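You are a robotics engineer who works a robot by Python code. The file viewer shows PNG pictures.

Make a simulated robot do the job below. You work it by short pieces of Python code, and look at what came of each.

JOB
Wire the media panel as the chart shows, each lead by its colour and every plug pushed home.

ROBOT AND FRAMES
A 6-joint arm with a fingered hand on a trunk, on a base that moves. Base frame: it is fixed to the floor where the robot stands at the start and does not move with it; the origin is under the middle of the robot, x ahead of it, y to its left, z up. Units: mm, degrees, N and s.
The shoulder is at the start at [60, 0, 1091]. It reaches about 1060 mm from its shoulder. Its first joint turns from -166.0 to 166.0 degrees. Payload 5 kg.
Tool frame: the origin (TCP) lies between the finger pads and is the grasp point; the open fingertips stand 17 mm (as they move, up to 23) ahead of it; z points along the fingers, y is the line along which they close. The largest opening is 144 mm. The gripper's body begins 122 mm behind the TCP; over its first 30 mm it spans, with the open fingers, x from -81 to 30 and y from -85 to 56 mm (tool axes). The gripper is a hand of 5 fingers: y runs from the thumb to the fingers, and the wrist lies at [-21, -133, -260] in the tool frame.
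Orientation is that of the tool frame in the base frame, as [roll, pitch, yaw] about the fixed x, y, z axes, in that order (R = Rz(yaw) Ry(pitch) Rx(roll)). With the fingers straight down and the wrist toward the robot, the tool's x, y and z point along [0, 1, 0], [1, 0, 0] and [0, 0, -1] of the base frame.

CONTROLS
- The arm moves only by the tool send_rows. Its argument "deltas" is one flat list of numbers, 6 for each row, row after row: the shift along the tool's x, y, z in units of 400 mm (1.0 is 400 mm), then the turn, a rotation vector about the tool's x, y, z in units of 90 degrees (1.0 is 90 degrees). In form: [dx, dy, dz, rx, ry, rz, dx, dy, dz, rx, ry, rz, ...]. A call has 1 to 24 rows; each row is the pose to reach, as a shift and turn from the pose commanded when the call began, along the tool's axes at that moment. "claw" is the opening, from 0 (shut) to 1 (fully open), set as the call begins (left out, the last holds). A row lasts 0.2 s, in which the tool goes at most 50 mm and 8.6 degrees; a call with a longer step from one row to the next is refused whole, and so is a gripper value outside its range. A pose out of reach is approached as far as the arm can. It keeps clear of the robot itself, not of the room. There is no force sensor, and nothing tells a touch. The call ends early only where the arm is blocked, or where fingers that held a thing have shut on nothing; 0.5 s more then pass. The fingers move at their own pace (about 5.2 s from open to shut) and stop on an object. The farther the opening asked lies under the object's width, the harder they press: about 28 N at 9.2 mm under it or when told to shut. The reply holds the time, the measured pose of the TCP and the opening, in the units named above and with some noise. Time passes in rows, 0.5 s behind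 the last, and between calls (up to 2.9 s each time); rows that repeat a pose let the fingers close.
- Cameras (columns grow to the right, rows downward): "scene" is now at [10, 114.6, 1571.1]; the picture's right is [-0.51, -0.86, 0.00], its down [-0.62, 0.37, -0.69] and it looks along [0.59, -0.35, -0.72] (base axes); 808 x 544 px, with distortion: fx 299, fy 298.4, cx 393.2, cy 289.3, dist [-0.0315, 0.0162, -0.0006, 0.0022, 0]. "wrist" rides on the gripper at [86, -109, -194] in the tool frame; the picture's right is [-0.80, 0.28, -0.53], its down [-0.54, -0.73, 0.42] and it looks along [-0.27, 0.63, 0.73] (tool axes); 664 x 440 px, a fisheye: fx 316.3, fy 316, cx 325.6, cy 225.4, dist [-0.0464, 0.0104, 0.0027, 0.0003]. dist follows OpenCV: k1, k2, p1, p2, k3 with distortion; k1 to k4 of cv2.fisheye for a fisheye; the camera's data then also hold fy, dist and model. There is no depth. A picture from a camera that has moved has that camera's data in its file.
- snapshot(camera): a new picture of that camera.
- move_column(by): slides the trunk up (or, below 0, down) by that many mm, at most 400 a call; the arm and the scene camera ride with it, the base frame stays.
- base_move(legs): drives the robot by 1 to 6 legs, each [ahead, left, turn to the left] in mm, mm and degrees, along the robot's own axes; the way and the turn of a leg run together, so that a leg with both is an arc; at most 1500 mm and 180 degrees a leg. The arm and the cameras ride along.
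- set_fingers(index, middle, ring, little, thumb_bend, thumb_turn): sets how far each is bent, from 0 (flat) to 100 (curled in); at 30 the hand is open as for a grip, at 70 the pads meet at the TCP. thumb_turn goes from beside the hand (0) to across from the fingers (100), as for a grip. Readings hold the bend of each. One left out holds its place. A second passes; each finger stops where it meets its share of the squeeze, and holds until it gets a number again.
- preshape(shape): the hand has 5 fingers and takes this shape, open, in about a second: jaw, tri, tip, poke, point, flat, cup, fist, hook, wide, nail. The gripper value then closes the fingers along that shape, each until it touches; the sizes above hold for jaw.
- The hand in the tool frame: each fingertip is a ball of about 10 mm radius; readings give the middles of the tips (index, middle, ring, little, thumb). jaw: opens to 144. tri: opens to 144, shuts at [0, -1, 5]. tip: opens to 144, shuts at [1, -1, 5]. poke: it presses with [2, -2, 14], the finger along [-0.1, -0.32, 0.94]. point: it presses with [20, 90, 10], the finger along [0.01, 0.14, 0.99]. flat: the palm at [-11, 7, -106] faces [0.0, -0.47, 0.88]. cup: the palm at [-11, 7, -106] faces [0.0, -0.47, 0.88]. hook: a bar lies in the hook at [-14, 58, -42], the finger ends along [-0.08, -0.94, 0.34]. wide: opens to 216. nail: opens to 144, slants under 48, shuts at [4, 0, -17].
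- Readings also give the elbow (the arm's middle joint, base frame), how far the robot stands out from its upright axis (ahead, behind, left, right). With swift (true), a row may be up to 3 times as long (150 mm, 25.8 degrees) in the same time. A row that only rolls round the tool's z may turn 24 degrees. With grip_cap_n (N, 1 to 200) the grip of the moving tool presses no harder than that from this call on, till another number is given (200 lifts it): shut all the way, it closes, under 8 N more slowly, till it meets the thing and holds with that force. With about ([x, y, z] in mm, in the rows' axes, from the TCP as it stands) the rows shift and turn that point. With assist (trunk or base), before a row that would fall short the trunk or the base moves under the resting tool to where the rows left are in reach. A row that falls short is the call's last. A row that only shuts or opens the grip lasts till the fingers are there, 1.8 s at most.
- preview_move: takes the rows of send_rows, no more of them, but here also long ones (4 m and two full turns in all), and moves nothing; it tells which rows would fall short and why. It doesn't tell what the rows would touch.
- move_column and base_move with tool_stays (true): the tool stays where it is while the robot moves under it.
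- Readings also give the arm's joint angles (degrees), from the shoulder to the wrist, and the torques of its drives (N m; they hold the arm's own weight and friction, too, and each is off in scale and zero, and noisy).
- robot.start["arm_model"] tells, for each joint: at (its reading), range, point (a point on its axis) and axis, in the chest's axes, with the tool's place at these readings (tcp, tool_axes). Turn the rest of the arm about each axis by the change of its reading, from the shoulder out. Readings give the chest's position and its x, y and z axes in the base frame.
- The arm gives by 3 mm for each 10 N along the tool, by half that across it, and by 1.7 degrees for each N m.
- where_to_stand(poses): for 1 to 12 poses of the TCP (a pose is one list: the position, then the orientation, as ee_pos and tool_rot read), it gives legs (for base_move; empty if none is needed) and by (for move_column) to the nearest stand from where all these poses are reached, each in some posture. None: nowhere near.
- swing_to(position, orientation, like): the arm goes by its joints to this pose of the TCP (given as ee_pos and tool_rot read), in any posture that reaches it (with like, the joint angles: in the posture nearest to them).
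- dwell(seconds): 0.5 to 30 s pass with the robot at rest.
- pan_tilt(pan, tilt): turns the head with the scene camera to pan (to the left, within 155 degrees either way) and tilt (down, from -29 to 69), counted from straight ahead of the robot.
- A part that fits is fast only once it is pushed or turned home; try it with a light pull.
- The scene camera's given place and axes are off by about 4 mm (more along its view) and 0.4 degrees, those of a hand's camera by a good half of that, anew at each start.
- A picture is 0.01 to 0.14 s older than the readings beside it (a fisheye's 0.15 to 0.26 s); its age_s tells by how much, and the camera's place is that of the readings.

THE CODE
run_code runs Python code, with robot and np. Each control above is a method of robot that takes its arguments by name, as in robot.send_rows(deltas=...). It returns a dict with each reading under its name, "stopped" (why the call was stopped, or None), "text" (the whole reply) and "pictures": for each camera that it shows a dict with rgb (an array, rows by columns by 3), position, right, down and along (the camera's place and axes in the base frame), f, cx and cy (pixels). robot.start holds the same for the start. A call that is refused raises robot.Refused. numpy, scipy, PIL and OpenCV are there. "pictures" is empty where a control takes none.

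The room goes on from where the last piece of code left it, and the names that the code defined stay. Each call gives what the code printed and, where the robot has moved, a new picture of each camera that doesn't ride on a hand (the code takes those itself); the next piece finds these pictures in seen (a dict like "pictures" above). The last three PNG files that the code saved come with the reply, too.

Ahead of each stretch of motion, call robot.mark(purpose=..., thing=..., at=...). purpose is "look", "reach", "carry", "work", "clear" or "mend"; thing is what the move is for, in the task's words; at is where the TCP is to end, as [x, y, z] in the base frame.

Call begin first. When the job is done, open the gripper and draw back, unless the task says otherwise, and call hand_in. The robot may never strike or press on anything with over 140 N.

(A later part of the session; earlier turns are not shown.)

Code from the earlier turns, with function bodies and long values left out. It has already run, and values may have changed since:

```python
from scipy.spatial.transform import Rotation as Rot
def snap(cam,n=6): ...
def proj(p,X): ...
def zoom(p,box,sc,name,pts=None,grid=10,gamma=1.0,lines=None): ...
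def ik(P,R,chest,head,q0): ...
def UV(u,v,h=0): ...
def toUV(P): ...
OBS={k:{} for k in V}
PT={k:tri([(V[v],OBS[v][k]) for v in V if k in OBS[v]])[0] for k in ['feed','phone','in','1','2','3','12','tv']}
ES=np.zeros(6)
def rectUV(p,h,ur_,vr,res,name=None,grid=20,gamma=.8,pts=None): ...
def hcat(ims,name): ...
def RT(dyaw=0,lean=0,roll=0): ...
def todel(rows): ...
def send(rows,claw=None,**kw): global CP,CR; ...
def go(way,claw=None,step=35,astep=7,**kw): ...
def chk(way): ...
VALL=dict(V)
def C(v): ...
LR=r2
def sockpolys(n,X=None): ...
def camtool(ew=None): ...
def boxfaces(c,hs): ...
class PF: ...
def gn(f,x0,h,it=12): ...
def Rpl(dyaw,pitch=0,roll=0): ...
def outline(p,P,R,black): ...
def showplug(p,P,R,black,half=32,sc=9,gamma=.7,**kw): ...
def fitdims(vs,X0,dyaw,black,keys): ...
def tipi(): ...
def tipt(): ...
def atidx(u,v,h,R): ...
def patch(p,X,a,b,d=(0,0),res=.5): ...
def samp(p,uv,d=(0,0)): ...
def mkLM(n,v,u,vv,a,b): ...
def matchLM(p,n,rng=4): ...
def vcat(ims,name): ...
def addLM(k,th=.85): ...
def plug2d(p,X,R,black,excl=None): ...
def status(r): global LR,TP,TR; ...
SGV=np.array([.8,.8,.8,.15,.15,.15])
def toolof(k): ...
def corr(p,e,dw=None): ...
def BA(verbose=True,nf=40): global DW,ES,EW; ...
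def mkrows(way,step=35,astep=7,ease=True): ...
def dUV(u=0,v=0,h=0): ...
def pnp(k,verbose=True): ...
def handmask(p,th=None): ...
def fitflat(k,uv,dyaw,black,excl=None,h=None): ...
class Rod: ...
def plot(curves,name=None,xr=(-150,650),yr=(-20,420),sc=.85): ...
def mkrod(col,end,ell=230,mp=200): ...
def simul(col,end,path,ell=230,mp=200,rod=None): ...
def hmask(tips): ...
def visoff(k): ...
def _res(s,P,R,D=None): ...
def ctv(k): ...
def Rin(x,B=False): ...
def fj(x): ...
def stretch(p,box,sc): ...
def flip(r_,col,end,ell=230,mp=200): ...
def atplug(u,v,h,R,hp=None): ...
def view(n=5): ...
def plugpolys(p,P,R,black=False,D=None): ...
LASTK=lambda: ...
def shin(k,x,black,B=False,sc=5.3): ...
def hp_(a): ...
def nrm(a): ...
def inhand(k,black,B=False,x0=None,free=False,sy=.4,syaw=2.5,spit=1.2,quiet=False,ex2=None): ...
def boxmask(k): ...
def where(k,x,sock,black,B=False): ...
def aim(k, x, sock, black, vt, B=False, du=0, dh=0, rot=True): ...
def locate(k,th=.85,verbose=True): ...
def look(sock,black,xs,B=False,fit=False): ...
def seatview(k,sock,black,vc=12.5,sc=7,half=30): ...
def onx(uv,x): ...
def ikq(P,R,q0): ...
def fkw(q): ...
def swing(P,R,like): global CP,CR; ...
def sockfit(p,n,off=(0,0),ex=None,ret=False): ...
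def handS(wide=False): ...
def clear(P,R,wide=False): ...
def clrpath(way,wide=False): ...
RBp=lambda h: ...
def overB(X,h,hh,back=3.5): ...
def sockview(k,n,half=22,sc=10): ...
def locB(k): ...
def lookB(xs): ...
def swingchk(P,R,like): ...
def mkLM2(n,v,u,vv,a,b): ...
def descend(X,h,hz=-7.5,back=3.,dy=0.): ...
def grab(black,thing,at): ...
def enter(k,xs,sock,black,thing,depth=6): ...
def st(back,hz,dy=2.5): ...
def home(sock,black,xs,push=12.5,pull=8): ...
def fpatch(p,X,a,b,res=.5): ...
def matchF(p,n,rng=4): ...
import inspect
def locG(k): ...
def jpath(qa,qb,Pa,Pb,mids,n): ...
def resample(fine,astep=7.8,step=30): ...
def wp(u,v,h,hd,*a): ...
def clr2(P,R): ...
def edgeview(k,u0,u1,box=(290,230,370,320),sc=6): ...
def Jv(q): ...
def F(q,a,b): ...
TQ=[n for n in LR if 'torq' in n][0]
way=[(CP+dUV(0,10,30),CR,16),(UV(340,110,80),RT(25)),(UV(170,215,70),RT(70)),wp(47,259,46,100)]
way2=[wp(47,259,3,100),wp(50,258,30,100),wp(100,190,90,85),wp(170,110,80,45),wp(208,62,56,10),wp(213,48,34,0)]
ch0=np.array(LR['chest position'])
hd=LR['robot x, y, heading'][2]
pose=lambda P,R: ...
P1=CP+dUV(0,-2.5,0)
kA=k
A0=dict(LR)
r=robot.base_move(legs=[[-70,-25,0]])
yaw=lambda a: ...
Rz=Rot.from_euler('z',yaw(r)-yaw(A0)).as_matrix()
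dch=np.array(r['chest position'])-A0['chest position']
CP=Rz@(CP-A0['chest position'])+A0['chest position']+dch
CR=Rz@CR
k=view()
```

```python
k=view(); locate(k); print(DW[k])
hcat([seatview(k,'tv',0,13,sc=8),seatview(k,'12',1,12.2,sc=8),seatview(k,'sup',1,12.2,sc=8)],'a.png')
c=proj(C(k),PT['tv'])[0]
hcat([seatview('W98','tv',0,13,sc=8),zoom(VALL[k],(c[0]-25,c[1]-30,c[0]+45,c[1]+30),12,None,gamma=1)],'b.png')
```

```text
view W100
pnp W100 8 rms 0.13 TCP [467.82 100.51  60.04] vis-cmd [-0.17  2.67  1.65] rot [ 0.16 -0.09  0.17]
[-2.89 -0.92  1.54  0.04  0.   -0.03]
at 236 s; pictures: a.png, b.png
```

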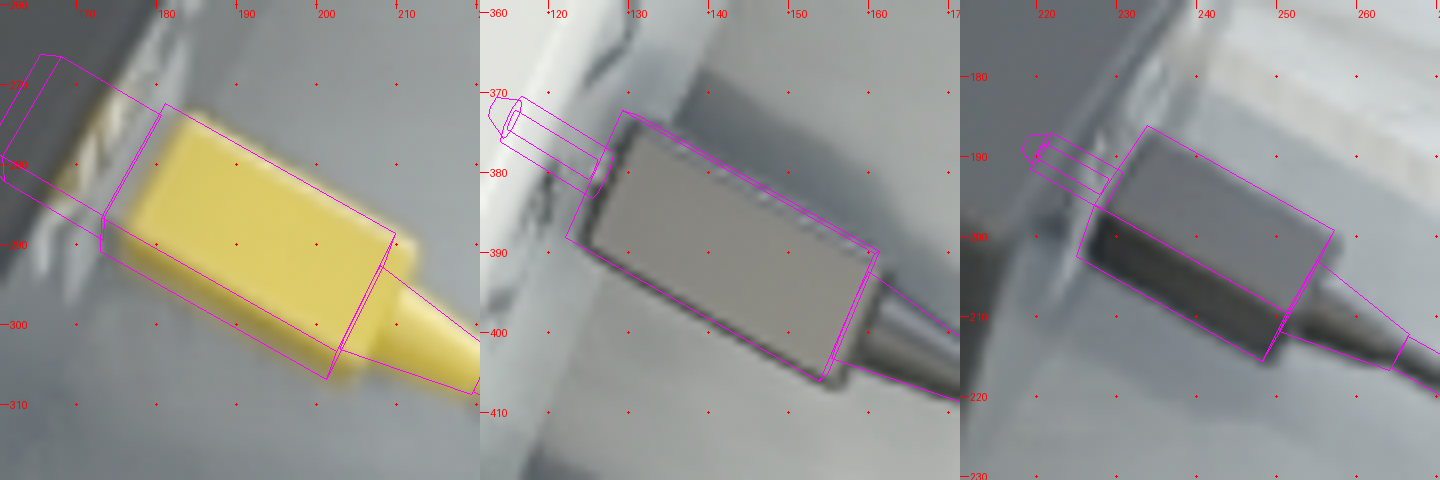

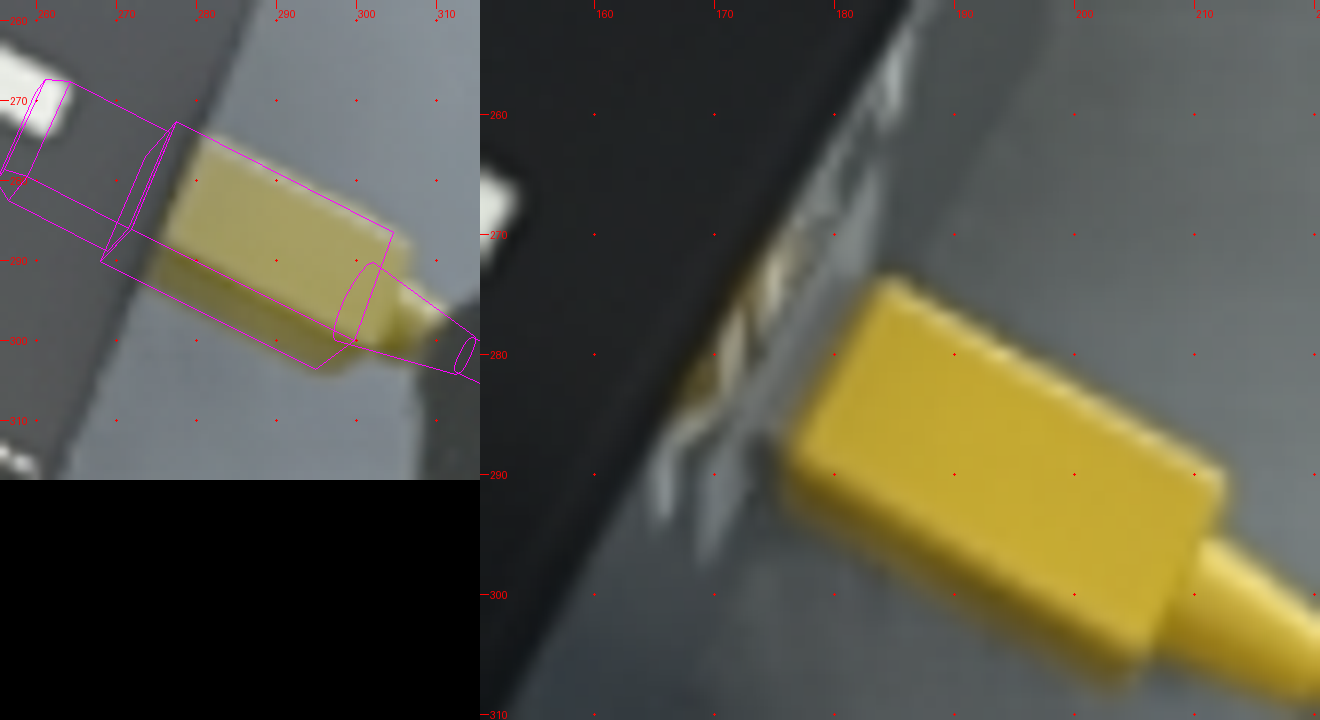

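```python
def gapview(k,n,black,half=20,sc=11,g=.8):
    p=C(k); c=proj(p,PT[n]+dUV(0,3,2))[0]; c=np.minimum(np.maximum(c,half),np.array([664,440])-half)
    L=[proj(p,np.r_[q,q[:1]]) for q in sockpolys(n)[1:2]]+[proj(p,np.array([PT[n]+dUV(a,v,4.5) for a in (-9,9)])) for v in (0,)]
    return zoom(p,(c[0]-half,c[1]-half,c[0]+half,c[1]+half),sc,None,gamma=g,lines=L)
hcat([gapview('W100','tv',0),gapview('W100','3',0),gapview('W100','12',1)],'a.png')
def fitv(k,n,black):
    p=C(k); v0=12.2 if black else 13; x=np.array([0,v0,0.]); ex=hmask(VALL[k]['tips'])|boxmask(k)
    for mar in (4,3):
        pf=PF(p,PT[n]+dUV(x[0],x[1],0),Rpl(x[2]),black,ex,mar); x,e=gn(lambda x:pf.res(PT[n]+dUV(x[0],x[1],0),Rpl(x[2])),x,[.4,.4,1.5])
    return x-[0,v0,0],e
for kk in VALL:
    if kk[0]!='W' or int(kk[1:])<26: continue
    p=C(kk); cv=toUV(p['position'])
    if cv[1]>5 and len(OBS.get(kk,{}))>=1: print(kk,cv.round(),len(OBS[kk]),{n:proj(p,PT[n])[0].round() for n in ('feed','phone','in','3','12','sup')})
```

```text
W26 [360.  41. 288.] 9 {'feed': array([667., -58.]), 'phone': array([716., -80.]), 'in': array([-23., 479.]), '3': array([ 62., 380.]), '12': array([ 96., 344.]), 'sup': array([236., 214.])}
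W27 [153. 291. 209.] 4 {'feed': array([316., 282.]), 'phone': array([295., 351.]), 'in': array([273., 420.]), '3': array([240., 522.]), '12': array([230., 552.]), 'sup': array([197., 649.])}
W28 [120. 217. 128.] 3 {'feed': array([331., 297.]), 'phone': array([298., 394.]), 'in': array([263., 490.]), '3': array([212., 617.]), '12': array([198., 652.]), 'sup': array([ 462., -191.])}
W29 [110. 224. 122.] 2 {'feed': array([384., 349.]), 'phone': array([353., 448.]), 'in': array([315., 542.]), '3': array([253., 668.]), '12': array([233., 704.]), 'sup': array([ 433., -168.])}
W34 [110. 205. 161.] 3 {'feed': array([354., 318.]), 'phone': array([324., 416.]), 'in': array([291., 510.]), '3': array([241., 633.]), '12': array([226., 667.]), 'sup': array([ 441., -195.])}
W35 [101. 187. 162.] 3 {'feed': array([344., 306.]), 'phone': array([314., 411.]), 'in': array([282., 511.]), '3': array([236., 637.]), '12': array([223., 670.]), 'sup': array([ 437., -197.])}
W36 [101. 177. 163.] 3 {'feed': array([336., 299.]), 'phone': array([304., 408.]), 'in': array([270., 510.]), '3': array([224., 639.]), '12': array([211., 673.]), 'sup': array([ 443., -191.])}
W37 [ 99. 172. 160.] 3 {'feed': array([333., 295.]), 'phone': array([299., 407.]), 'in': array([265., 512.]), '3': array([218., 641.]), '12': array([206., 675.]), 'sup': array([ 446., -188.])}
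W38 [101. 172. 162.] 3 {'feed': array([333., 296.]), 'phone': array([300., 407.]), 'in': array([265., 511.]), '3': array([219., 641.]), '12': array([206., 676.]), 'sup': array([ 445., -187.])}
W39 [103. 256. 240.] 2 {'feed': array([332., 267.]), 'phone': array([327., 346.]), 'in': array([321., 421.]), '3': array([312., 522.]), '12': array([310., 550.]), 'sup': array([302., 634.])}
W40 [-14. 177. 238.] 6 {'feed': array([222., 158.]), 'phone': array([310., 195.]), 'in': array([379., 225.]), '3': array([454., 259.]), '12': array([472., 267.]), 'sup': array([522., 291.])}
W42 [121.  70. 250.] 16 {'feed': array([-32., 344.]), 'phone': array([ 59., 295.]), 'in': array([154., 248.]), '3': array([286., 192.]), '12': array([318., 179.]), 'sup': array([401., 149.])}
W47 [488. 144. 251.] 1 {'feed': array([510., 501.]), 'phone': array([481., 516.]), 'in': array([444., 533.]), '3': array([350., 560.]), '12': array([305., 567.]), 'sup': array([ 63., 536.])}
W53 [ 14. 145. 294.] 13 {'feed': array([113., 205.]), 'phone': array([200., 204.]), 'in': array([275., 204.]), '3': array([365., 206.]), '12': array([387., 206.]), 'sup': array([451., 208.])}
W57 [195. 211. 155.] 2 {'feed': array([374., 242.]), 'phone': array([354., 320.]), 'in': array([327., 412.]), '3': array([274., 557.]), '12': array([258., 598.]), 'sup': array([ 442., -237.])}
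W58 [197. 175. 159.] 1 {'feed': array([361., 219.]), 'phone': array([337., 300.]), 'in': array([304., 400.]), '3': array([244., 562.]), '12': array([226., 606.]), 'sup': array([ 459., -210.])}
W59 [197. 166. 159.] 1 {'feed': array([358., 213.]), 'phone': array([332., 294.]), 'in': array([297., 397.]), '3': array([234., 564.]), '12': array([216., 609.]), 'sup': array([ 464., -201.])}
W60 [198. 170. 159.] 1 {'feed': array([358., 215.]), 'phone': array([333., 296.]), 'in': array([299., 397.]), '3': array([238., 562.]), '12': array([220., 607.]), 'sup': array([ 462., -206.])}
W61 [199. 186. 187.] 1 {'feed': array([340., 230.]), 'phone': array([315., 306.]), 'in': array([283., 396.]), '3': array([229., 542.]), '12': array([213., 582.]), 'sup': array([ 479., -228.])}
W99 [359.  33. 261.] 8 {'feed': array([ 564., -150.]), 'phone': array([ 607., -181.]), 'in': array([ 60., 568.]), '3': array([105., 433.]), '12': array([127., 380.]), 'sup': array([229., 194.])}
W100 [359.  33. 261.] 8 {'feed': array([ 564., -150.]), 'phone': array([ 607., -181.]), 'in': array([ 60., 568.]), '3': array([105., 433.]), '12': array([127., 380.]), 'sup': array([229., 194.])}
at 236 s; pictures: a.png
```

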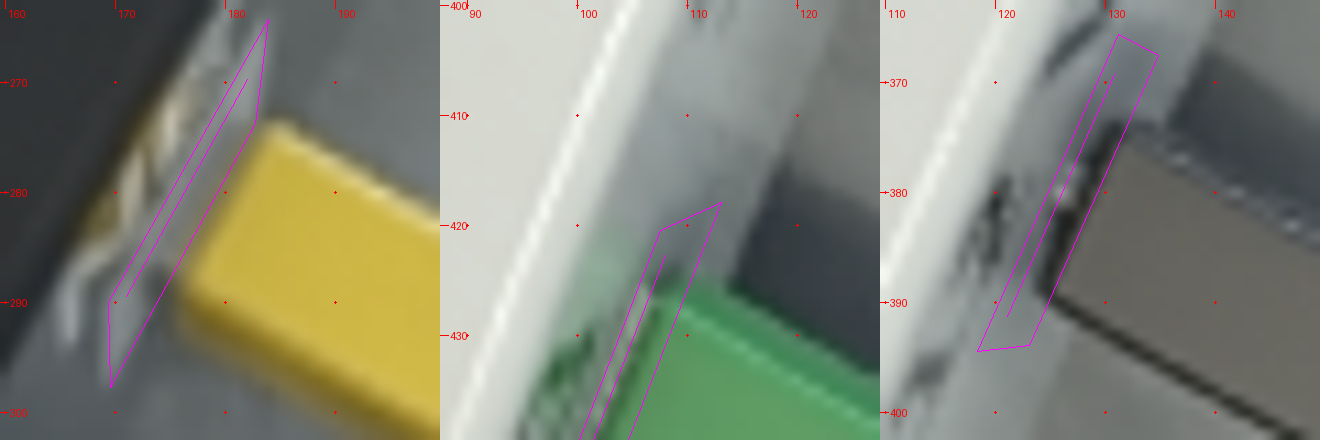

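```python
for n,bl,ks in (('tv',0,['W98','W100']),('12',1,['W47','W53','W65','W75','W78','W79','W88','W98','W100']),('sup',1,['W26','W42','W53','W75','W98','W100']),('in',0,['W53','W57','W58','W61']),('feed',0,['W39','W40','W42','W53']),('phone',0,['W61'])):
    for kk in ks:
        try:
            c=proj(C(kk),PT[n]+dUV(0,13,0))[0]
            if c.min()<20 or c[1]>425: continue
            x_,e=fitv(kk,n,bl); print(n,kk,x_.round(2),round(e,2))
        except Exception as ex: print(n,kk,'fail',ex)
hcat([seatview('W45','12',1,12.2,sc=6),seatview('W46','12',1,12.2,sc=6),seatview('W24','sup',1,12.2,sc=6),seatview('W25','sup',1,12.2,sc=6)],'a.png')
hcat([gapview('W100','sup',1,g=.6),gapview('W26','sup',1,g=.6),gapview('W40','feed',0,g=.7)],'b.png')
```

```text
tv W98 [ 0.28  2.23 -1.75] 1.86
tv W100 [ 0.16  2.82 -0.45] 3.2
12 W53 [-4.2  -4.15 24.04] 0.62
12 W65 [ 0.37  0.66 -2.03] 2.1
12 W75 [-0.45  4.61  0.18] 2.06
12 W78 [-0.1   7.01  0.19] 2.1
12 W79 [-0.36  7.43  0.16] 2.32
12 W88 [ 0.38  5.62 -0.37] 2.16
12 W98 [-0.48  3.67  0.02] 2.08
12 W100 [-0.08  1.38 -0.02] 3.44
sup W26 [-0.61  0.92 -2.23] 1.93
sup W42 [ 3.44 -3.94  9.53] 4.46
sup W53 [-16.24  11.67 -44.89] 0.74
sup W75 [-0.55  0.79 -3.52] 2.11
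sup W98 [-0.    0.83 -3.05] 2.17
sup W100 [-0.35  0.83 -1.68] 1.94
in W53 [ 0.43 -0.03  0.44] 2.87
in W57 [0.91 1.1  2.21] 2.42
in W58 [0.91 0.31 2.51] 2.61
in W61 [0.8  0.41 3.06] 2.75
feed W39 [ 0.03  0.69 -0.58] 2.16
feed W40 [-0.08  0.76 -0.54] 2.11
feed W53 [ 0.21  0.45 -0.23] 2.73
phone W61 [-0.24  0.37  2.45] 1.5
at 236 s; pictures: a.png, b.png
```

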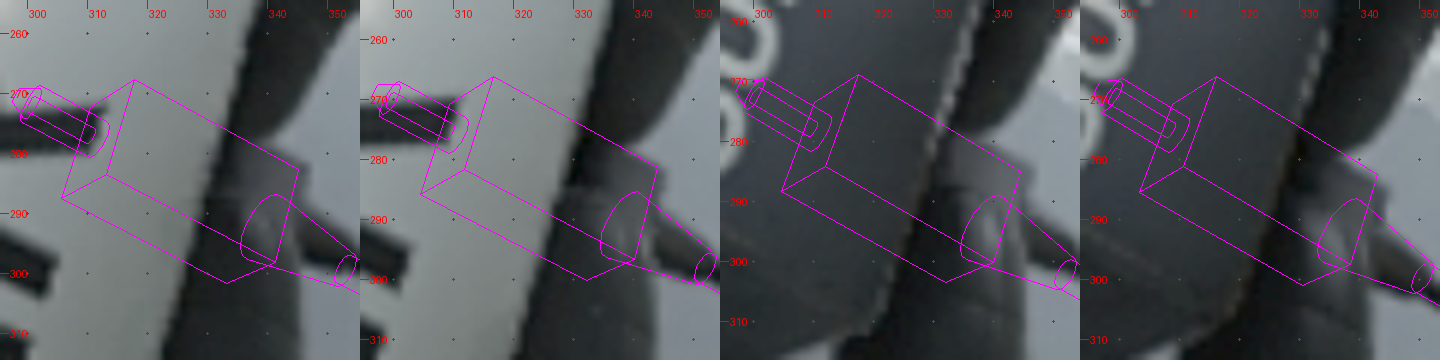

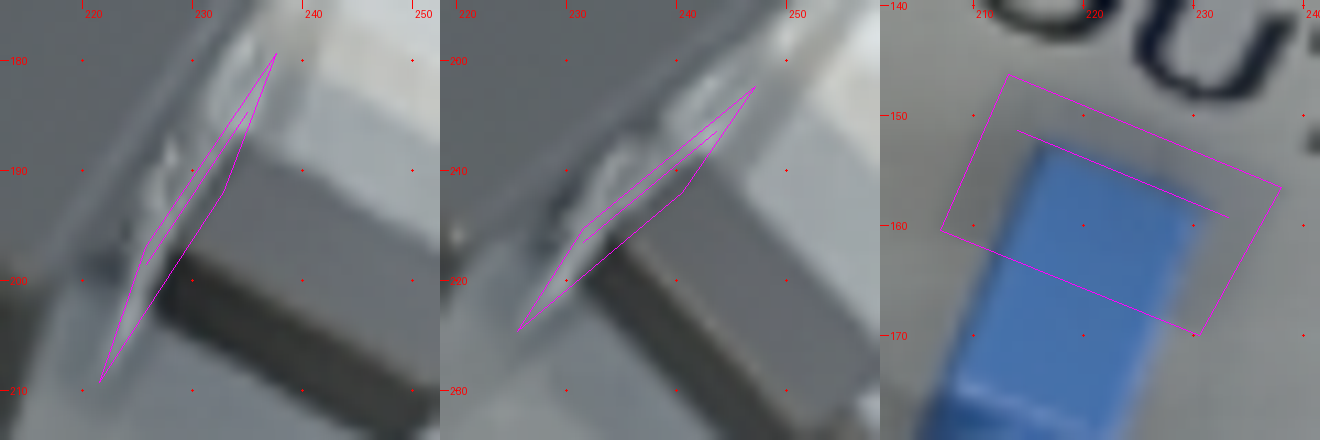

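```python
_view0=view
OFF=np.array([-2.2,-.8,0])
def view(n=5):
    k=_view0(n); VALL[k]['position']=VALL[k]['position']+OFF; return k
Rn=RT(-1,6); Pn=PT['tv']+dUV(0,15.2+6,0)-Rn@np.array([3.6,-.8,-11.6])-OFF-dUV(0,.5,0)
robot.mark(purpose='mend',thing='yellow plug in TV, press home again',at=Pn.tolist())
way=[(Pn+dUV(0,7,26),Rn),(Pn,Rn,12)]; chk(way); clrpath(way); go(way,claw=.125)
k=view(); locate(k); print(DW[k]); tq0=list(LR[TQ])
hcat([seatview(k,'tv',0,13,sc=9),seatview('W98','12',1,12.2,sc=9)],'b.png')
```

```text
rows 7 end q [ 13.  34.   0.  85. -63.  72.  91.] max joint step 6.8 max err 0.0 min q6 70.0
box 8.1 thumb row 6 | chart 325.1 wrist row 4 | mat 25.3 index row 6 | 
t 237.9 stop None | TCP uvh [429.09  21.63  20.87] err cam [-0.39  0.56  0.77] ee [-1.7   0.6  -0.04] rot err [ 0.2  -0.2   0.08] [ 0.1  -0.1   0.03] grip 17.3
   idx [  4.1  19.9 -15.2] thumb [  3.6 -19.8 -17.2] uvh [449.09  19.46  36.33] [409.39  19.42  38.41] q [13.1, 34.3, 0.0, 84.7, -62.9, 72.5, 91.3] tq [0.23, -29.07, -1.95, -15.26, -2.08, -0.17, 0.0] chest [99.4, -154.1, 980.8]
view W101
pnp W101 6 rms 0.33 TCP [429.5   23.    19.88] vis-cmd [ 0.01  1.93 -0.22] rot [ 0.12 -0.24  0.2 ]
[ 0.69 -0.09 -0.69 -0.06  0.06 -0.13]
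at 238 s; pictures: scene, b.png
```

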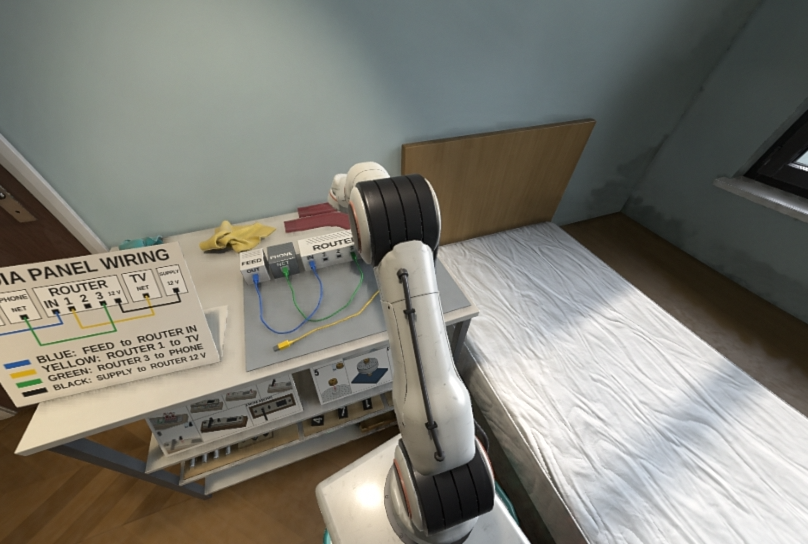

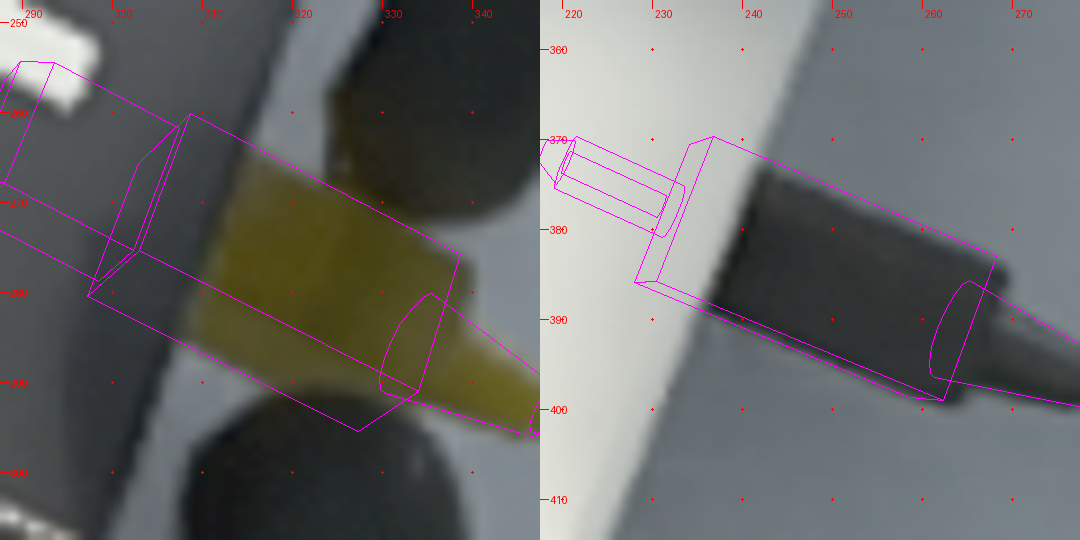

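```python
P1=CP+dUV(.6,.7,0); send([(P1,CR)],claw=0,grip_cap_n=22)
go([(CP+dUV(-1.4,-14,0),CR,3)])
ka=view(); locate(ka); print(F(LR['joint angles'],LR[TQ],tq0))
hcat([seatview(ka,'tv',0,13,sc=9),seatview('W96','tv',0,13,sc=9)],'b.png')
```

```text
t 239.3 stop None | TCP uvh [428.39  23.61  20.17] err cam [-1.7   1.84  0.08] ee [-1.85  1.85  0.56] rot err [ 0.15 -0.06  0.19] [ 0.1  -0.1   0.03] grip 9.1
   idx [  4.7  14.8 -16.1] thumb [  3.6 -15.5 -18.4] uvh [443.29  20.91  36.63] [412.98  21.62  38.89] q [13.1, 34.1, 0.0, 85.0, -62.9, 72.4, 91.4] tq [0.06, -29.79, -1.57, -15.02, -2.15, -0.28, 0.1] chest [99.5, -154.1, 980.8]
t 240.9 stop None | TCP uvh [430.07  14.29  19.99] err cam [ 1.39  6.52 -0.1 ] ee [ 0.13  7.21 -0.14] rot err [ 0.2  -0.02  0.45] [0.08 0.   0.23] grip 8.7
   idx [  4.3  15.3 -16. ] thumb [  0.2 -15.4 -17.7] uvh [445.5   12.07  36.29] [414.71  15.56  37.68] q [13.1, 35.8, 0.0, 82.4, -62.8, 73.4, 90.6] tq [-4.09, -30.91, -1.81, -20.97, -2.48, -4.23, 0.6] chest [98.7, -154.2, 980.9]
view W102
pnp W102 5 rms 0.28 TCP [430.11  15.13  19.57] vis-cmd [ 1.43  7.36 -0.52] rot [ 0.07 -0.09  0.64]
(array([ -1.7, -17.4,  -2.4]), array([ 0.3,  0.8, -0.4,  0.1,  0.2,  0.2]))
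at 241 s; pictures: scene, b.png
```

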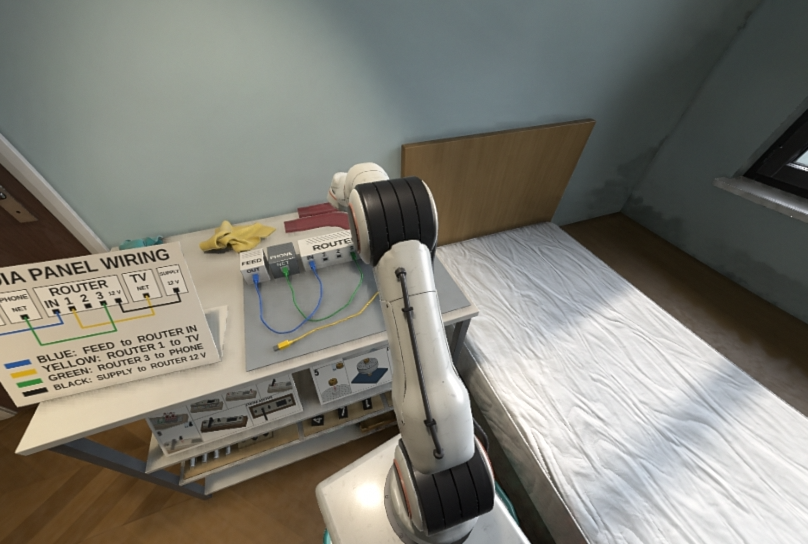

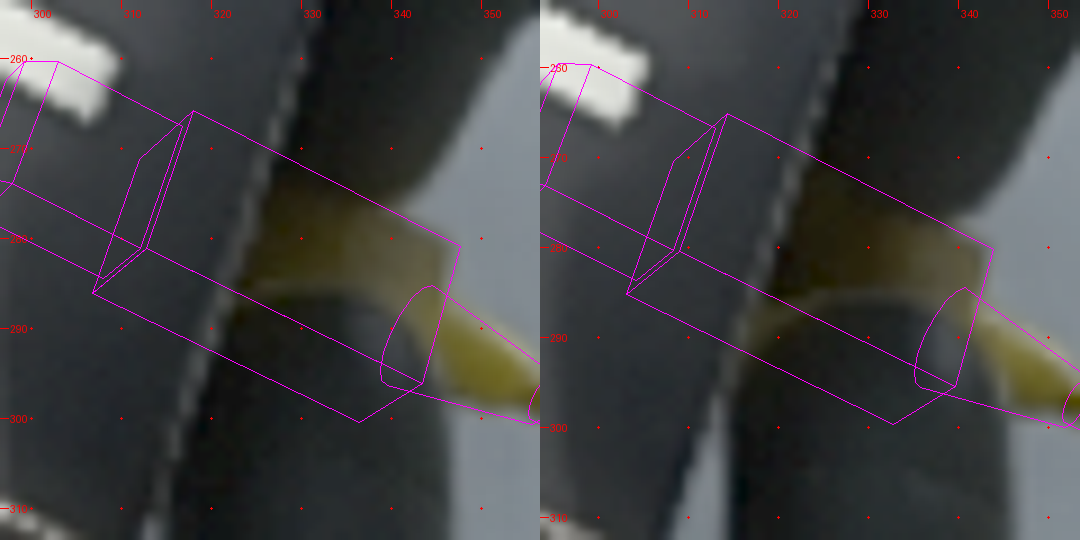

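```python
robot.mark(purpose='clear',thing='yellow plug in TV',at=(CP+dUV(1,20,38)).tolist())
P0=CP.copy(); send([(P0+dUV(.6,4,0),CR),(P0+dUV(1.2,7.5,0),CR),(P0+dUV(1.2,8.5,0),CR)],claw=.145)
if LR['grip_width']<14: send([(CP,CR)])
ka=view(); locate(ka)
go([(CP+dUV(0,14,38),CR,18)])
k=view(); locate(k); print(fitv(k,'tv',0))
hcat([seatview(ka,'tv',0,13,sc=8),seatview(k,'tv',0,13,sc=8),seatview(k,'12',1,12.2,sc=8)],'b.png')
```

```text
t 242.0 stop None | TCP uvh [428.92  17.29  21.13] err cam [-0.96  1.02  1.04] ee [-1.75  0.56  1.16] rot err [ 0.13 -0.06  0.15] [ 0.01  0.1  -0.07] grip 19.2
   idx [  4.2  20.6 -15.3] thumb [  2.2 -21.  -18.1] uvh [449.61  15.11  36.73] [407.98  16.56  39.41] q [13.1, 34.9, 0.0, 83.6, -62.9, 72.9, 90.8] tq [0.6, -29.43, -2.12, -15.36, -2.1, -0.24, 0.01] chest [100.0, -154.4, 981.1]
view W103
pnp W103 6 rms 0.28 TCP [429.68  17.13  20.22] vis-cmd [-0.2   0.86  0.13] rot [ 0.11 -0.07  0.21]
t 243.3 stop None | TCP uvh [429.23  32.33  57.93] err cam [-0.65  2.06 -0.16] ee [-1.66  0.67 -0.14] rot err [ 0.19 -0.16  0.08] [ 0.01 -0.   -0.07] grip 21.6
   idx [  3.5  21.  -16.8] thumb [  3.4 -21.8 -17.1] uvh [450.32  30.95  74.92] [407.53  30.29  75.36] q [13.1, 30.4, 0.0, 85.2, -62.8, 75.6, 87.6] tq [-0.04, -29.09, -1.6, -15.48, -2.24, -0.35, 0.01] chest [99.8, -154.3, 981.1]
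view W104
pnp W104 8 rms 0.16 TCP [429.14  31.81  58.21] vis-cmd [-0.74  1.53  0.12] rot [ 0.18 -0.07  0.12]
(array([ 0.49,  0.  , -0.93]), np.float64(2.053079373563454))
at 243 s; pictures: scene, b.png
```

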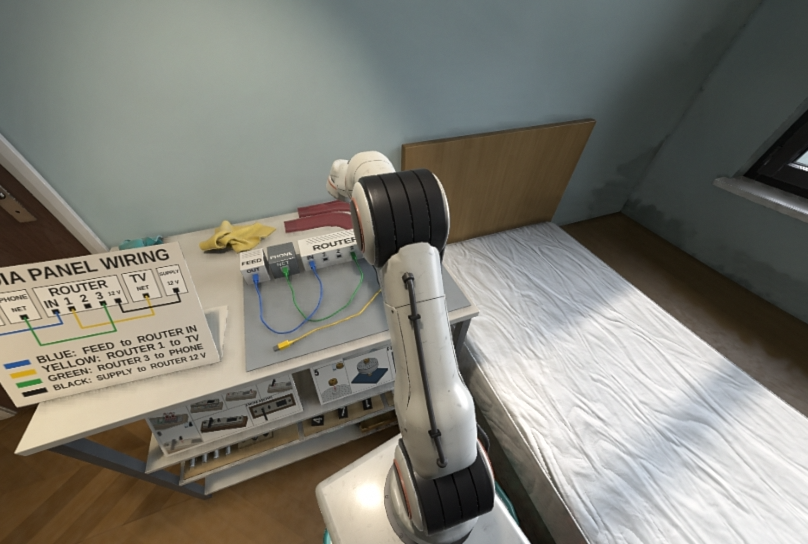

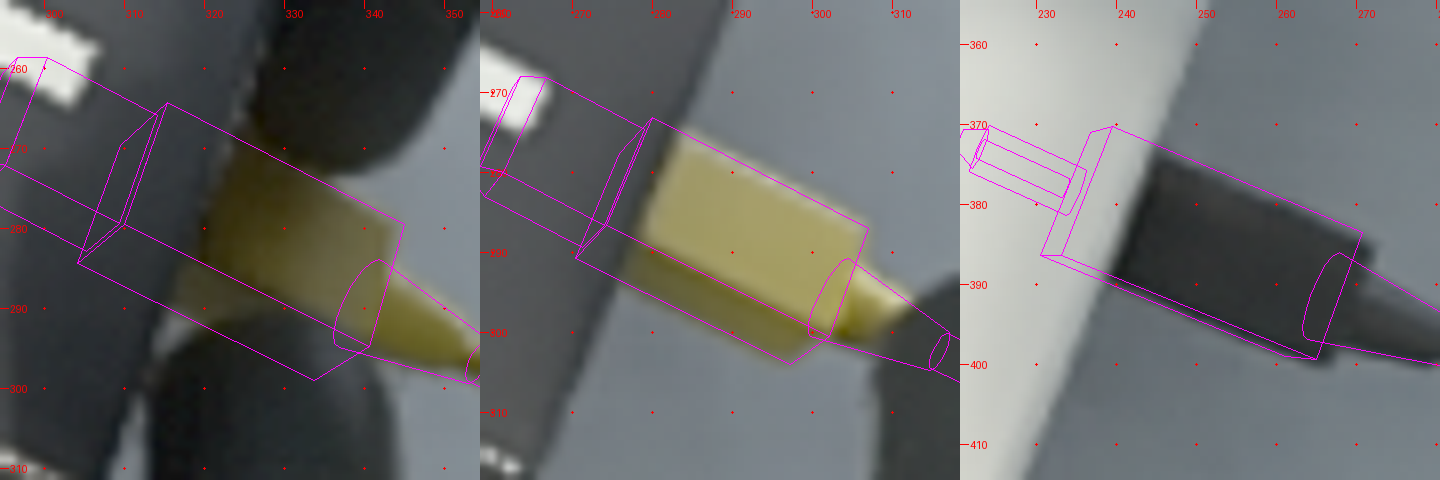

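```python
Pn=PT['tv']+dUV(0,13+6,0)-Rn@np.array([3.6,-.8,-11.6])-dUV(-.4,1.4,0)
robot.mark(purpose='work',thing='yellow plug in TV, light pull',at=Pn.tolist())
go([(Pn,Rn,14)],claw=.115)
send([(CP,CR)],claw=0,grip_cap_n=18)
ks=[]
def meas(n='tv'):
    k=view(); locate(k); ks.append(k); print('   F',F(LR['joint angles'],LR[TQ],tq0)[0]); return F(LR['joint angles'],LR[TQ],tq0)[0][1]
f=meas()
send([(CP+dUV(0,(5.5-f)*.5*s,0),CR) for s in (.5,1)]); f=meas()
hcat([seatview(k_,'tv',0,13,sc=8) for k_ in ks],'b.png')
```

```text
t 244.6 stop None | TCP uvh [428.87  20.49  19.34] err cam [-2.18  0.5  -0.76] ee [-1.76  1.1  -0.54] rot err [ 0.22 -0.15  0.23] [ 0.01  0.   -0.07] grip 16.5
   idx [  3.8  19.1 -15.9] thumb [  3.  -19.6 -17.8] uvh [448.08  18.73  35.46] [409.38  18.91  37.44] q [13.1, 34.5, 0.0, 84.3, -62.9, 72.6, 91.1] tq [0.32, -30.33, -1.87, -14.66, -2.2, -0.26, 0.12] chest [99.9, -154.4, 981.1]
t 245.9 stop None | TCP uvh [428.89  20.44  19.38] err cam [-2.17  0.45 -0.71] ee [-1.68  0.98 -0.44] rot err [ 0.24 -0.13  0.26] [ 0.01  0.   -0.07] grip 9.4
   idx [  3.8  13.2 -15.7] thumb [  3.2 -15.8 -19.1] uvh [442.2   18.55  35.33] [413.21  18.88  38.78] q [13.1, 34.5, 0.0, 84.3, -62.9, 72.6, 91.1] tq [-0.48, -29.94, -1.96, -15.42, -2.07, -0.24, 0.01] chest [99.9, -154.4, 981.1]
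view W105
pnp W105 6 rms 0.30 TCP [430.41  20.71  19.23] vis-cmd [-0.64  0.72 -0.86] rot [ 0.17 -0.14  0.25]
   F [-0.9  0.2  1. ]
t 246.6 stop None | TCP uvh [430.6   20.34  20.84] err cam [-0.46 -2.31  0.75] ee [-1.59 -1.18 -0.04] rot err [ 0.23 -0.12 -0.  ] [ 0.02  0.1  -0.17] grip 9.2
   idx [  3.8  13.2 -15.7] thumb [  3.2 -15.8 -19.1] uvh [443.9   18.39  36.8 ] [414.9   18.84  40.23] q [13.2, 34.3, 0.0, 84.7, -62.9, 72.4, 91.2] tq [0.45, -29.66, -1.91, -13.1, -1.85, 0.89, -0.13] chest [100.3, -154.5, 981.1]
view W106
pnp W106 6 rms 0.47 TCP [430.97  20.84  19.64] vis-cmd [-0.08 -1.81 -0.45] rot [ 0.11 -0.11  0.14]
   F [-0.8  5.6  1.2]
at 247 s; pictures: scene, b.png
```

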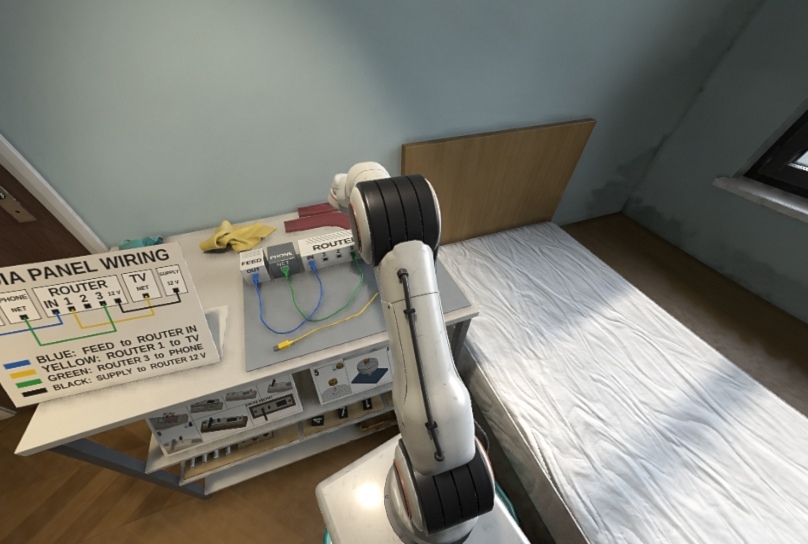

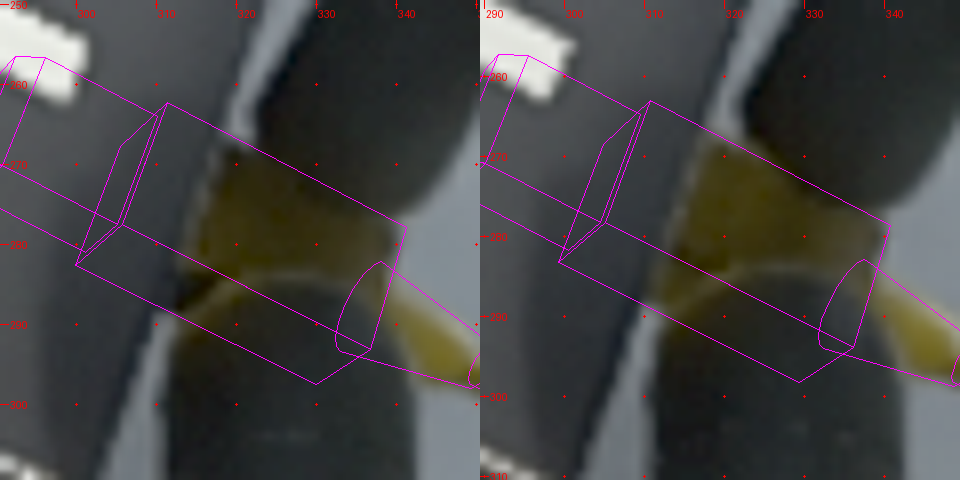

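```python
send([(CP+dUV(0,1.,0),CR)]*4); f=meas()
hcat([seatview(k_,'tv',0,13,sc=8) for k_ in ks],'b.png')
```

```text
t 247.4 stop None | TCP uvh [428.69  21.82  20.88] err cam [-2.37 -1.82  0.79] ee [-3.32 -1.05 -0.84] rot err [ 0.22 -0.14 -0.03] [ 0.02 -0.   -0.17] grip 8.9
   idx [  3.8  13.2 -15.7] thumb [  4.1 -15.3 -18.5] uvh [441.98  19.86  36.84] [413.5   19.38  39.76] q [13.1, 34.1, 0.0, 84.9, -62.9, 72.4, 91.2] tq [1.2, -28.75, -1.93, -12.75, -1.78, 1.41, -0.24] chest [100.5, -154.5, 981.1]
view W107
pnp W107 6 rms 0.37 TCP [430.18  22.01  19.75] vis-cmd [-0.88 -1.63 -0.35] rot [ 0.11 -0.11  0.06]
   F [-0.3  7.2  1.2]
at 247 s; pictures: scene, b.png
```

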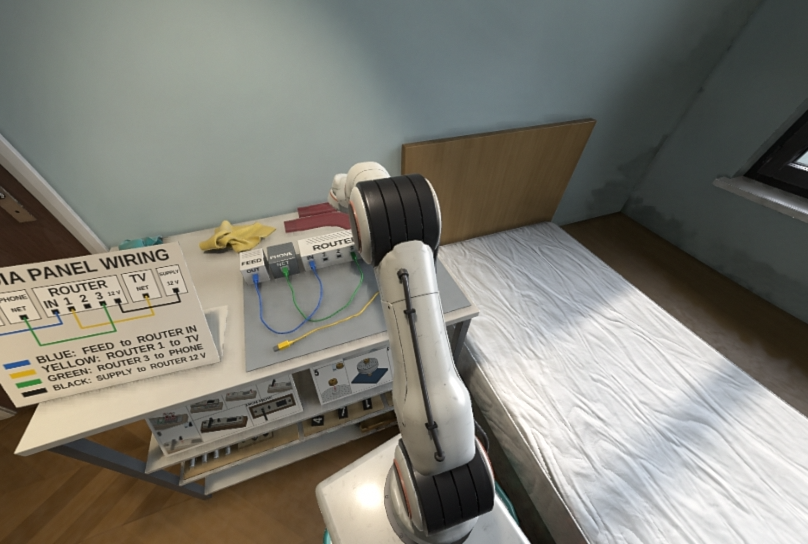

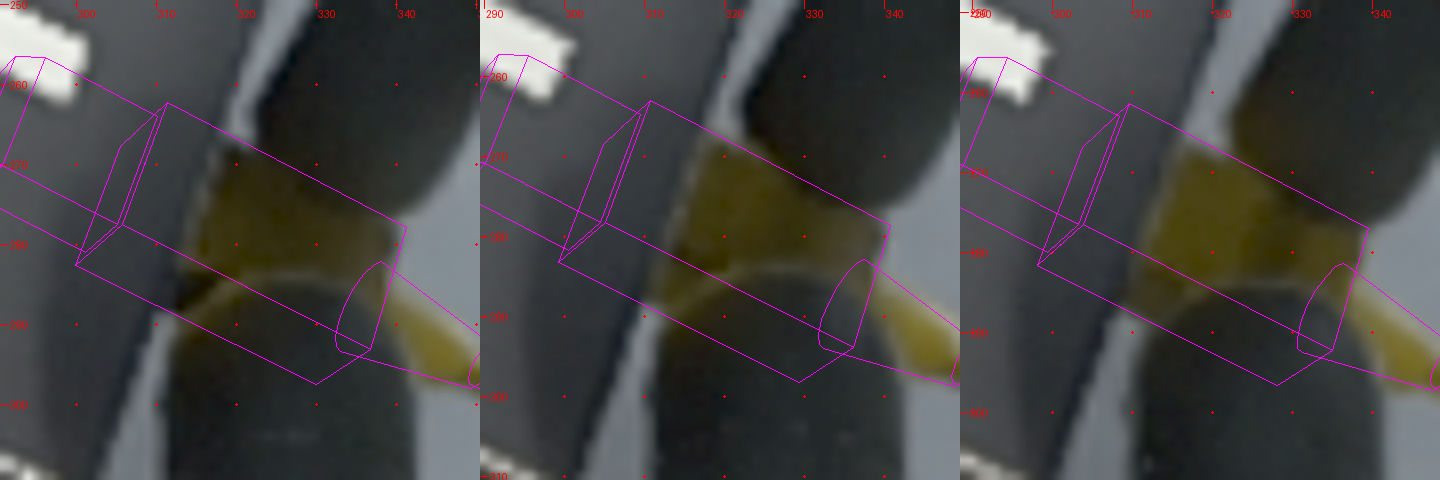

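```python
robot.mark(purpose='mend',thing='yellow plug in TV, seat anew',at=(CP+dUV(0,-3,0)).tolist())
Pz=CP+dUV(-.4,-3.6,-.5)   # commanded pose at which the plug is home without force
go([(Pz+dUV(0,18.5,0),CR,5)])
k=view(); locate(k); x=inhand(k,0,x0=[9,-.6,-12,1,-6,0],spit=20); where(k,x,'tv',0); print(F(LR['joint angles'],LR[TQ],tq0)[0])
hcat([seatview(k,'tv',0,13+18.5,sc=9),shin(k,x,0,sc=9)],'b.png')
```

```text
t 248.9 stop None | TCP uvh [430.6   40.08  19.61] err cam [-0.06  1.53  0.01] ee [-1.27  1.73 -0.14] rot err [ 0.19 -0.13  0.05] [ 0.01 -0.   -0.07] grip 8.8
   idx [  3.8  13.2 -15.7] thumb [  2.1 -14.9 -18. ] uvh [443.89  38.14  35.57] [415.77  39.56  37.78] q [13.2, 31.6, 0.0, 89.1, -63.0, 70.8, 93.1] tq [0.13, -28.01, -2.17, -14.5, -2.12, -0.31, 0.09] chest [99.7, -154.3, 981.1]
view W108
pnp W108 8 rms 0.24 TCP [429.93  39.94  20.78] vis-cmd [-0.73  1.4   1.18] rot [ 0.16 -0.    0.15]
inhand W108 [  9.53  -1.2  -11.35  -1.49  -6.73   3.92] mid [  2.95  -0.85 -16.85] rms 1.55 tip [35.24 -0.54 -8.32]
  rel socket: tip [0.21 5.75 0.72] centre [-0.97 31.62  1.06] yaw,pitch,roll [-2.61 -0.74  4.26]
[ 0.6 -0.8 -2.2]
at 249 s; pictures: scene, b.png
```

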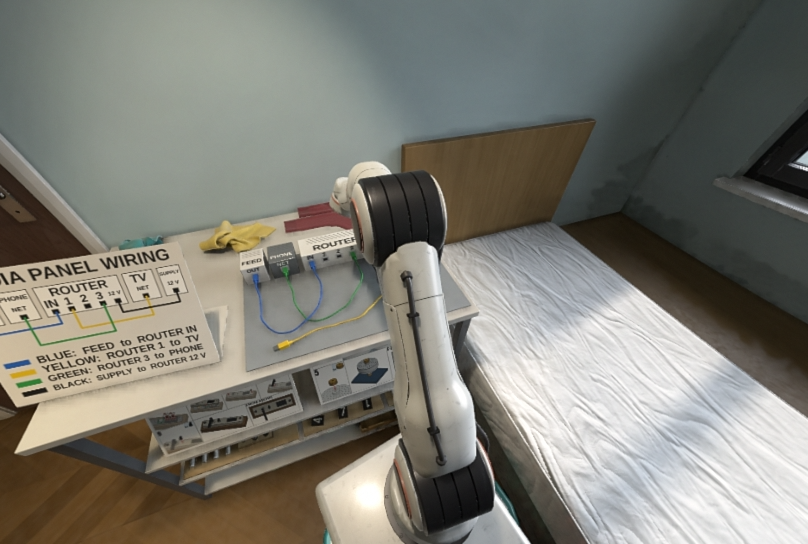

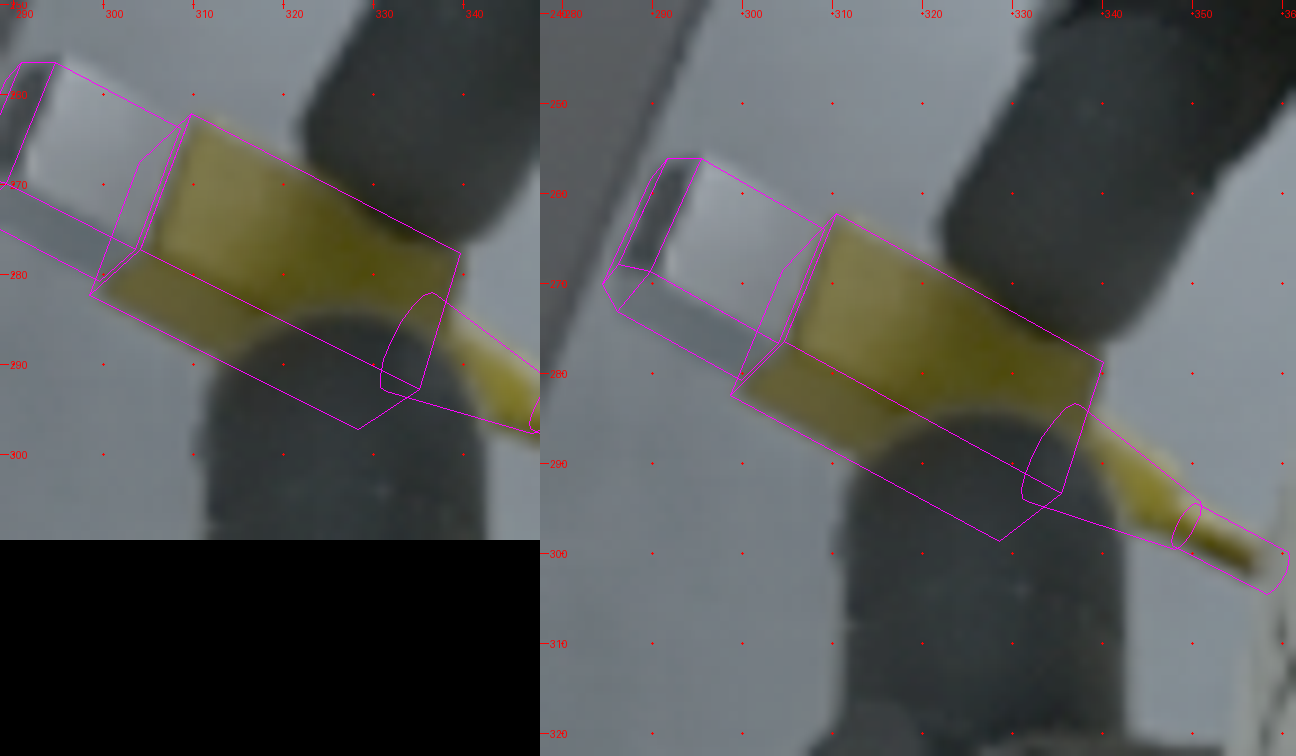

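```python
ks=[]
go([(Pz+dUV(0,5.5,0),CR,3)]); f=meas()
if f>-7:
    go([(Pz+dUV(-1.3,-12,0),CR,3.5)],claw=0,grip_cap_n=22); f=meas()
hcat([seatview(k_,'tv',0,13,sc=8) for k_ in ks],'b.png')
```

```text
t 250.3 stop None | TCP uvh [430.01  27.45  20.22] err cam [-0.64  1.9   0.63] ee [-1.53  2.49  0.26] rot err [ 0.12 -0.23  0.23] [ 0.19 -0.1   0.13] grip 8.8
   idx [  3.8  13.2 -15.7] thumb [  2.1 -14.9 -18. ] uvh [443.3   25.52  36.19] [415.17  26.85  38.38] q [13.2, 33.5, 0.0, 86.1, -62.9, 72.1, 91.8] tq [-1.7, -29.11, -1.85, -16.66, -2.22, -1.34, 0.25] chest [99.5, -154.4, 981.1]
view W109
pnp W109 6 rms 0.33 TCP [430.86  29.15  19.64] vis-cmd [0.2  3.6  0.04] rot [ 0.02 -0.29  0.32]
   F [-0.8 -5.2 -1.4]
t 252.2 stop None | TCP uvh [429.14  13.92  20.45] err cam [-0.22  5.87  0.86] ee [-0.14  6.36  1.16] rot err [ 0.21 -0.02  0.56] [0.17 0.   0.33] grip 8.7
   idx [  4.   15.  -15.5] thumb [ -0.2 -14.7 -19. ] uvh [444.27  11.96  36.21] [414.47  15.7   39.4 ] q [13.1, 35.8, 0.0, 82.4, -62.8, 73.4, 90.6] tq [-4.99, -30.19, -1.67, -20.58, -2.35, -4.05, 0.53] chest [99.1, -152.6, 982.5]
view W110
pnp W110 5 rms 0.26 TCP [430.29  15.34  19.51] vis-cmd [ 0.94  7.3  -0.09] rot [ 0.1  -0.16  0.66]
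   F [ -2.5 -16.9  -2.9]
at 252 s; pictures: scene, b.png
```

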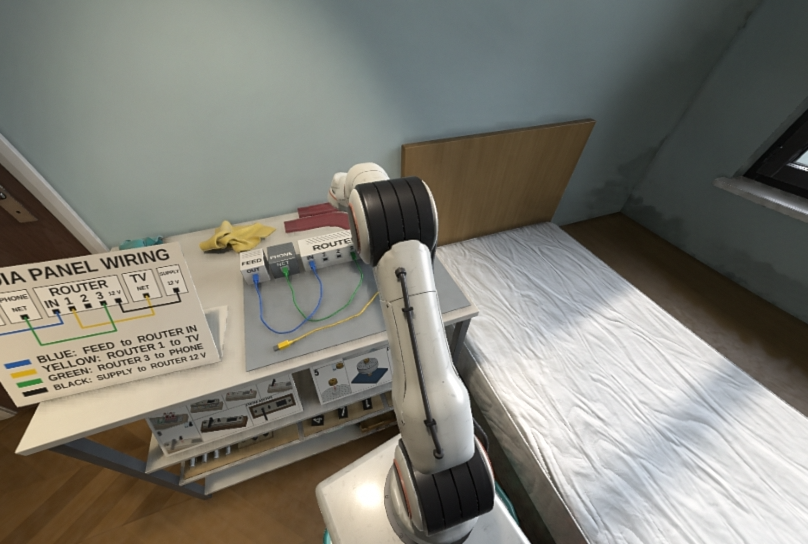

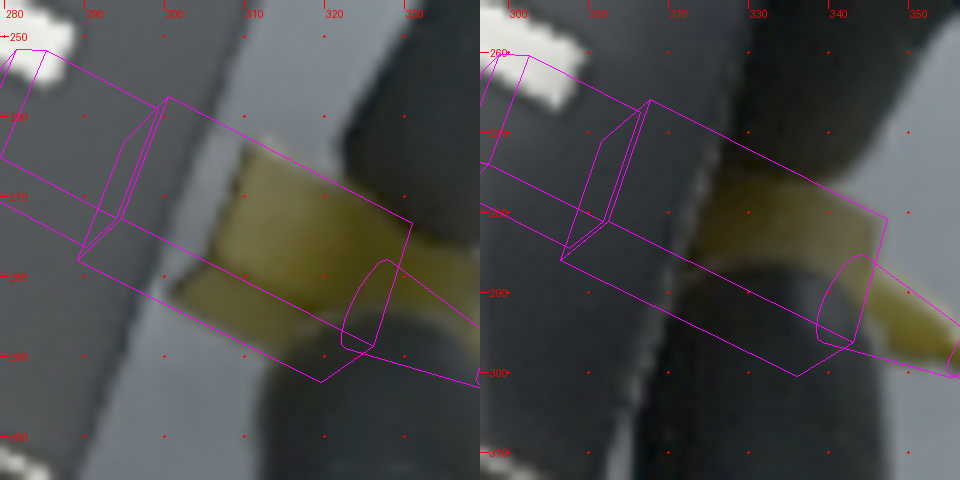

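```python
robot.mark(purpose='work',thing='yellow plug in TV, light pull',at=(CP+dUV(1,11,0)).tolist())
go([(CP+dUV(1.1,10.8,0),CR,5)],claw=0,grip_cap_n=18); f=meas()
hcat([seatview(k_,'tv',0,13,sc=8) for k_ in ks[1:]],'a.png')
rectUV(corr(snap('scene'),ES),3,(-100,400),(100,330),.33,'b.png',grid=50)
HP=np.array([6,-1.3,-10.7])
way=[(CP+dUV(0,10,30),CR,16),(UV(340,110,80),RT(25)),(UV(170,215,70),RT(70)),wp(47,259,46,100)]
print(robot.preview_move(deltas=todel([w[:2] for w in way+way2]))['text'])
chk(way+way2)
```

```text
t 253.3 stop None | TCP uvh [430.07  18.53  20.8 ] err cam [-0.39 -0.32  1.2 ] ee [-0.99 -0.22  0.86] rot err [ 0.12 -0.09 -0.02] [ 0.13 -0.   -0.27] grip 8.7
   idx [  4.   13.7 -16.7] thumb [  3.7 -15.8 -17.6] uvh [443.84  16.5   37.79] [414.34  16.39  38.72] q [13.1, 34.7, 0.0, 84.0, -62.8, 72.5, 91.0] tq [1.19, -28.86, -1.77, -13.44, -1.82, 0.88, -0.17] chest [101.5, -153.0, 980.7]
view W111
pnp W111 6 rms 0.31 TCP [430.47  17.35  19.49] vis-cmd [ 0.02 -1.49 -0.11] rot [ 0.09 -0.06  0.1 ]
   F [-0.1  4.9  0.6]
every row is in reach
fingertips at the last pose, as now bent (base frame): [[782.0, -227.0, 849.0], [770.0, -207.0, 916.0], [746.0, -200.0, 926.0], [730.0, -196.0, 934.0], [787.0, -197.0, 851.0]]
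rows 36 end q [ -7.  37.   0.  80. -64.  94.  91.] max joint step 12.1 max err 0.0 min q6 17.0
at 253 s; pictures: scene, a.png, b.png
```

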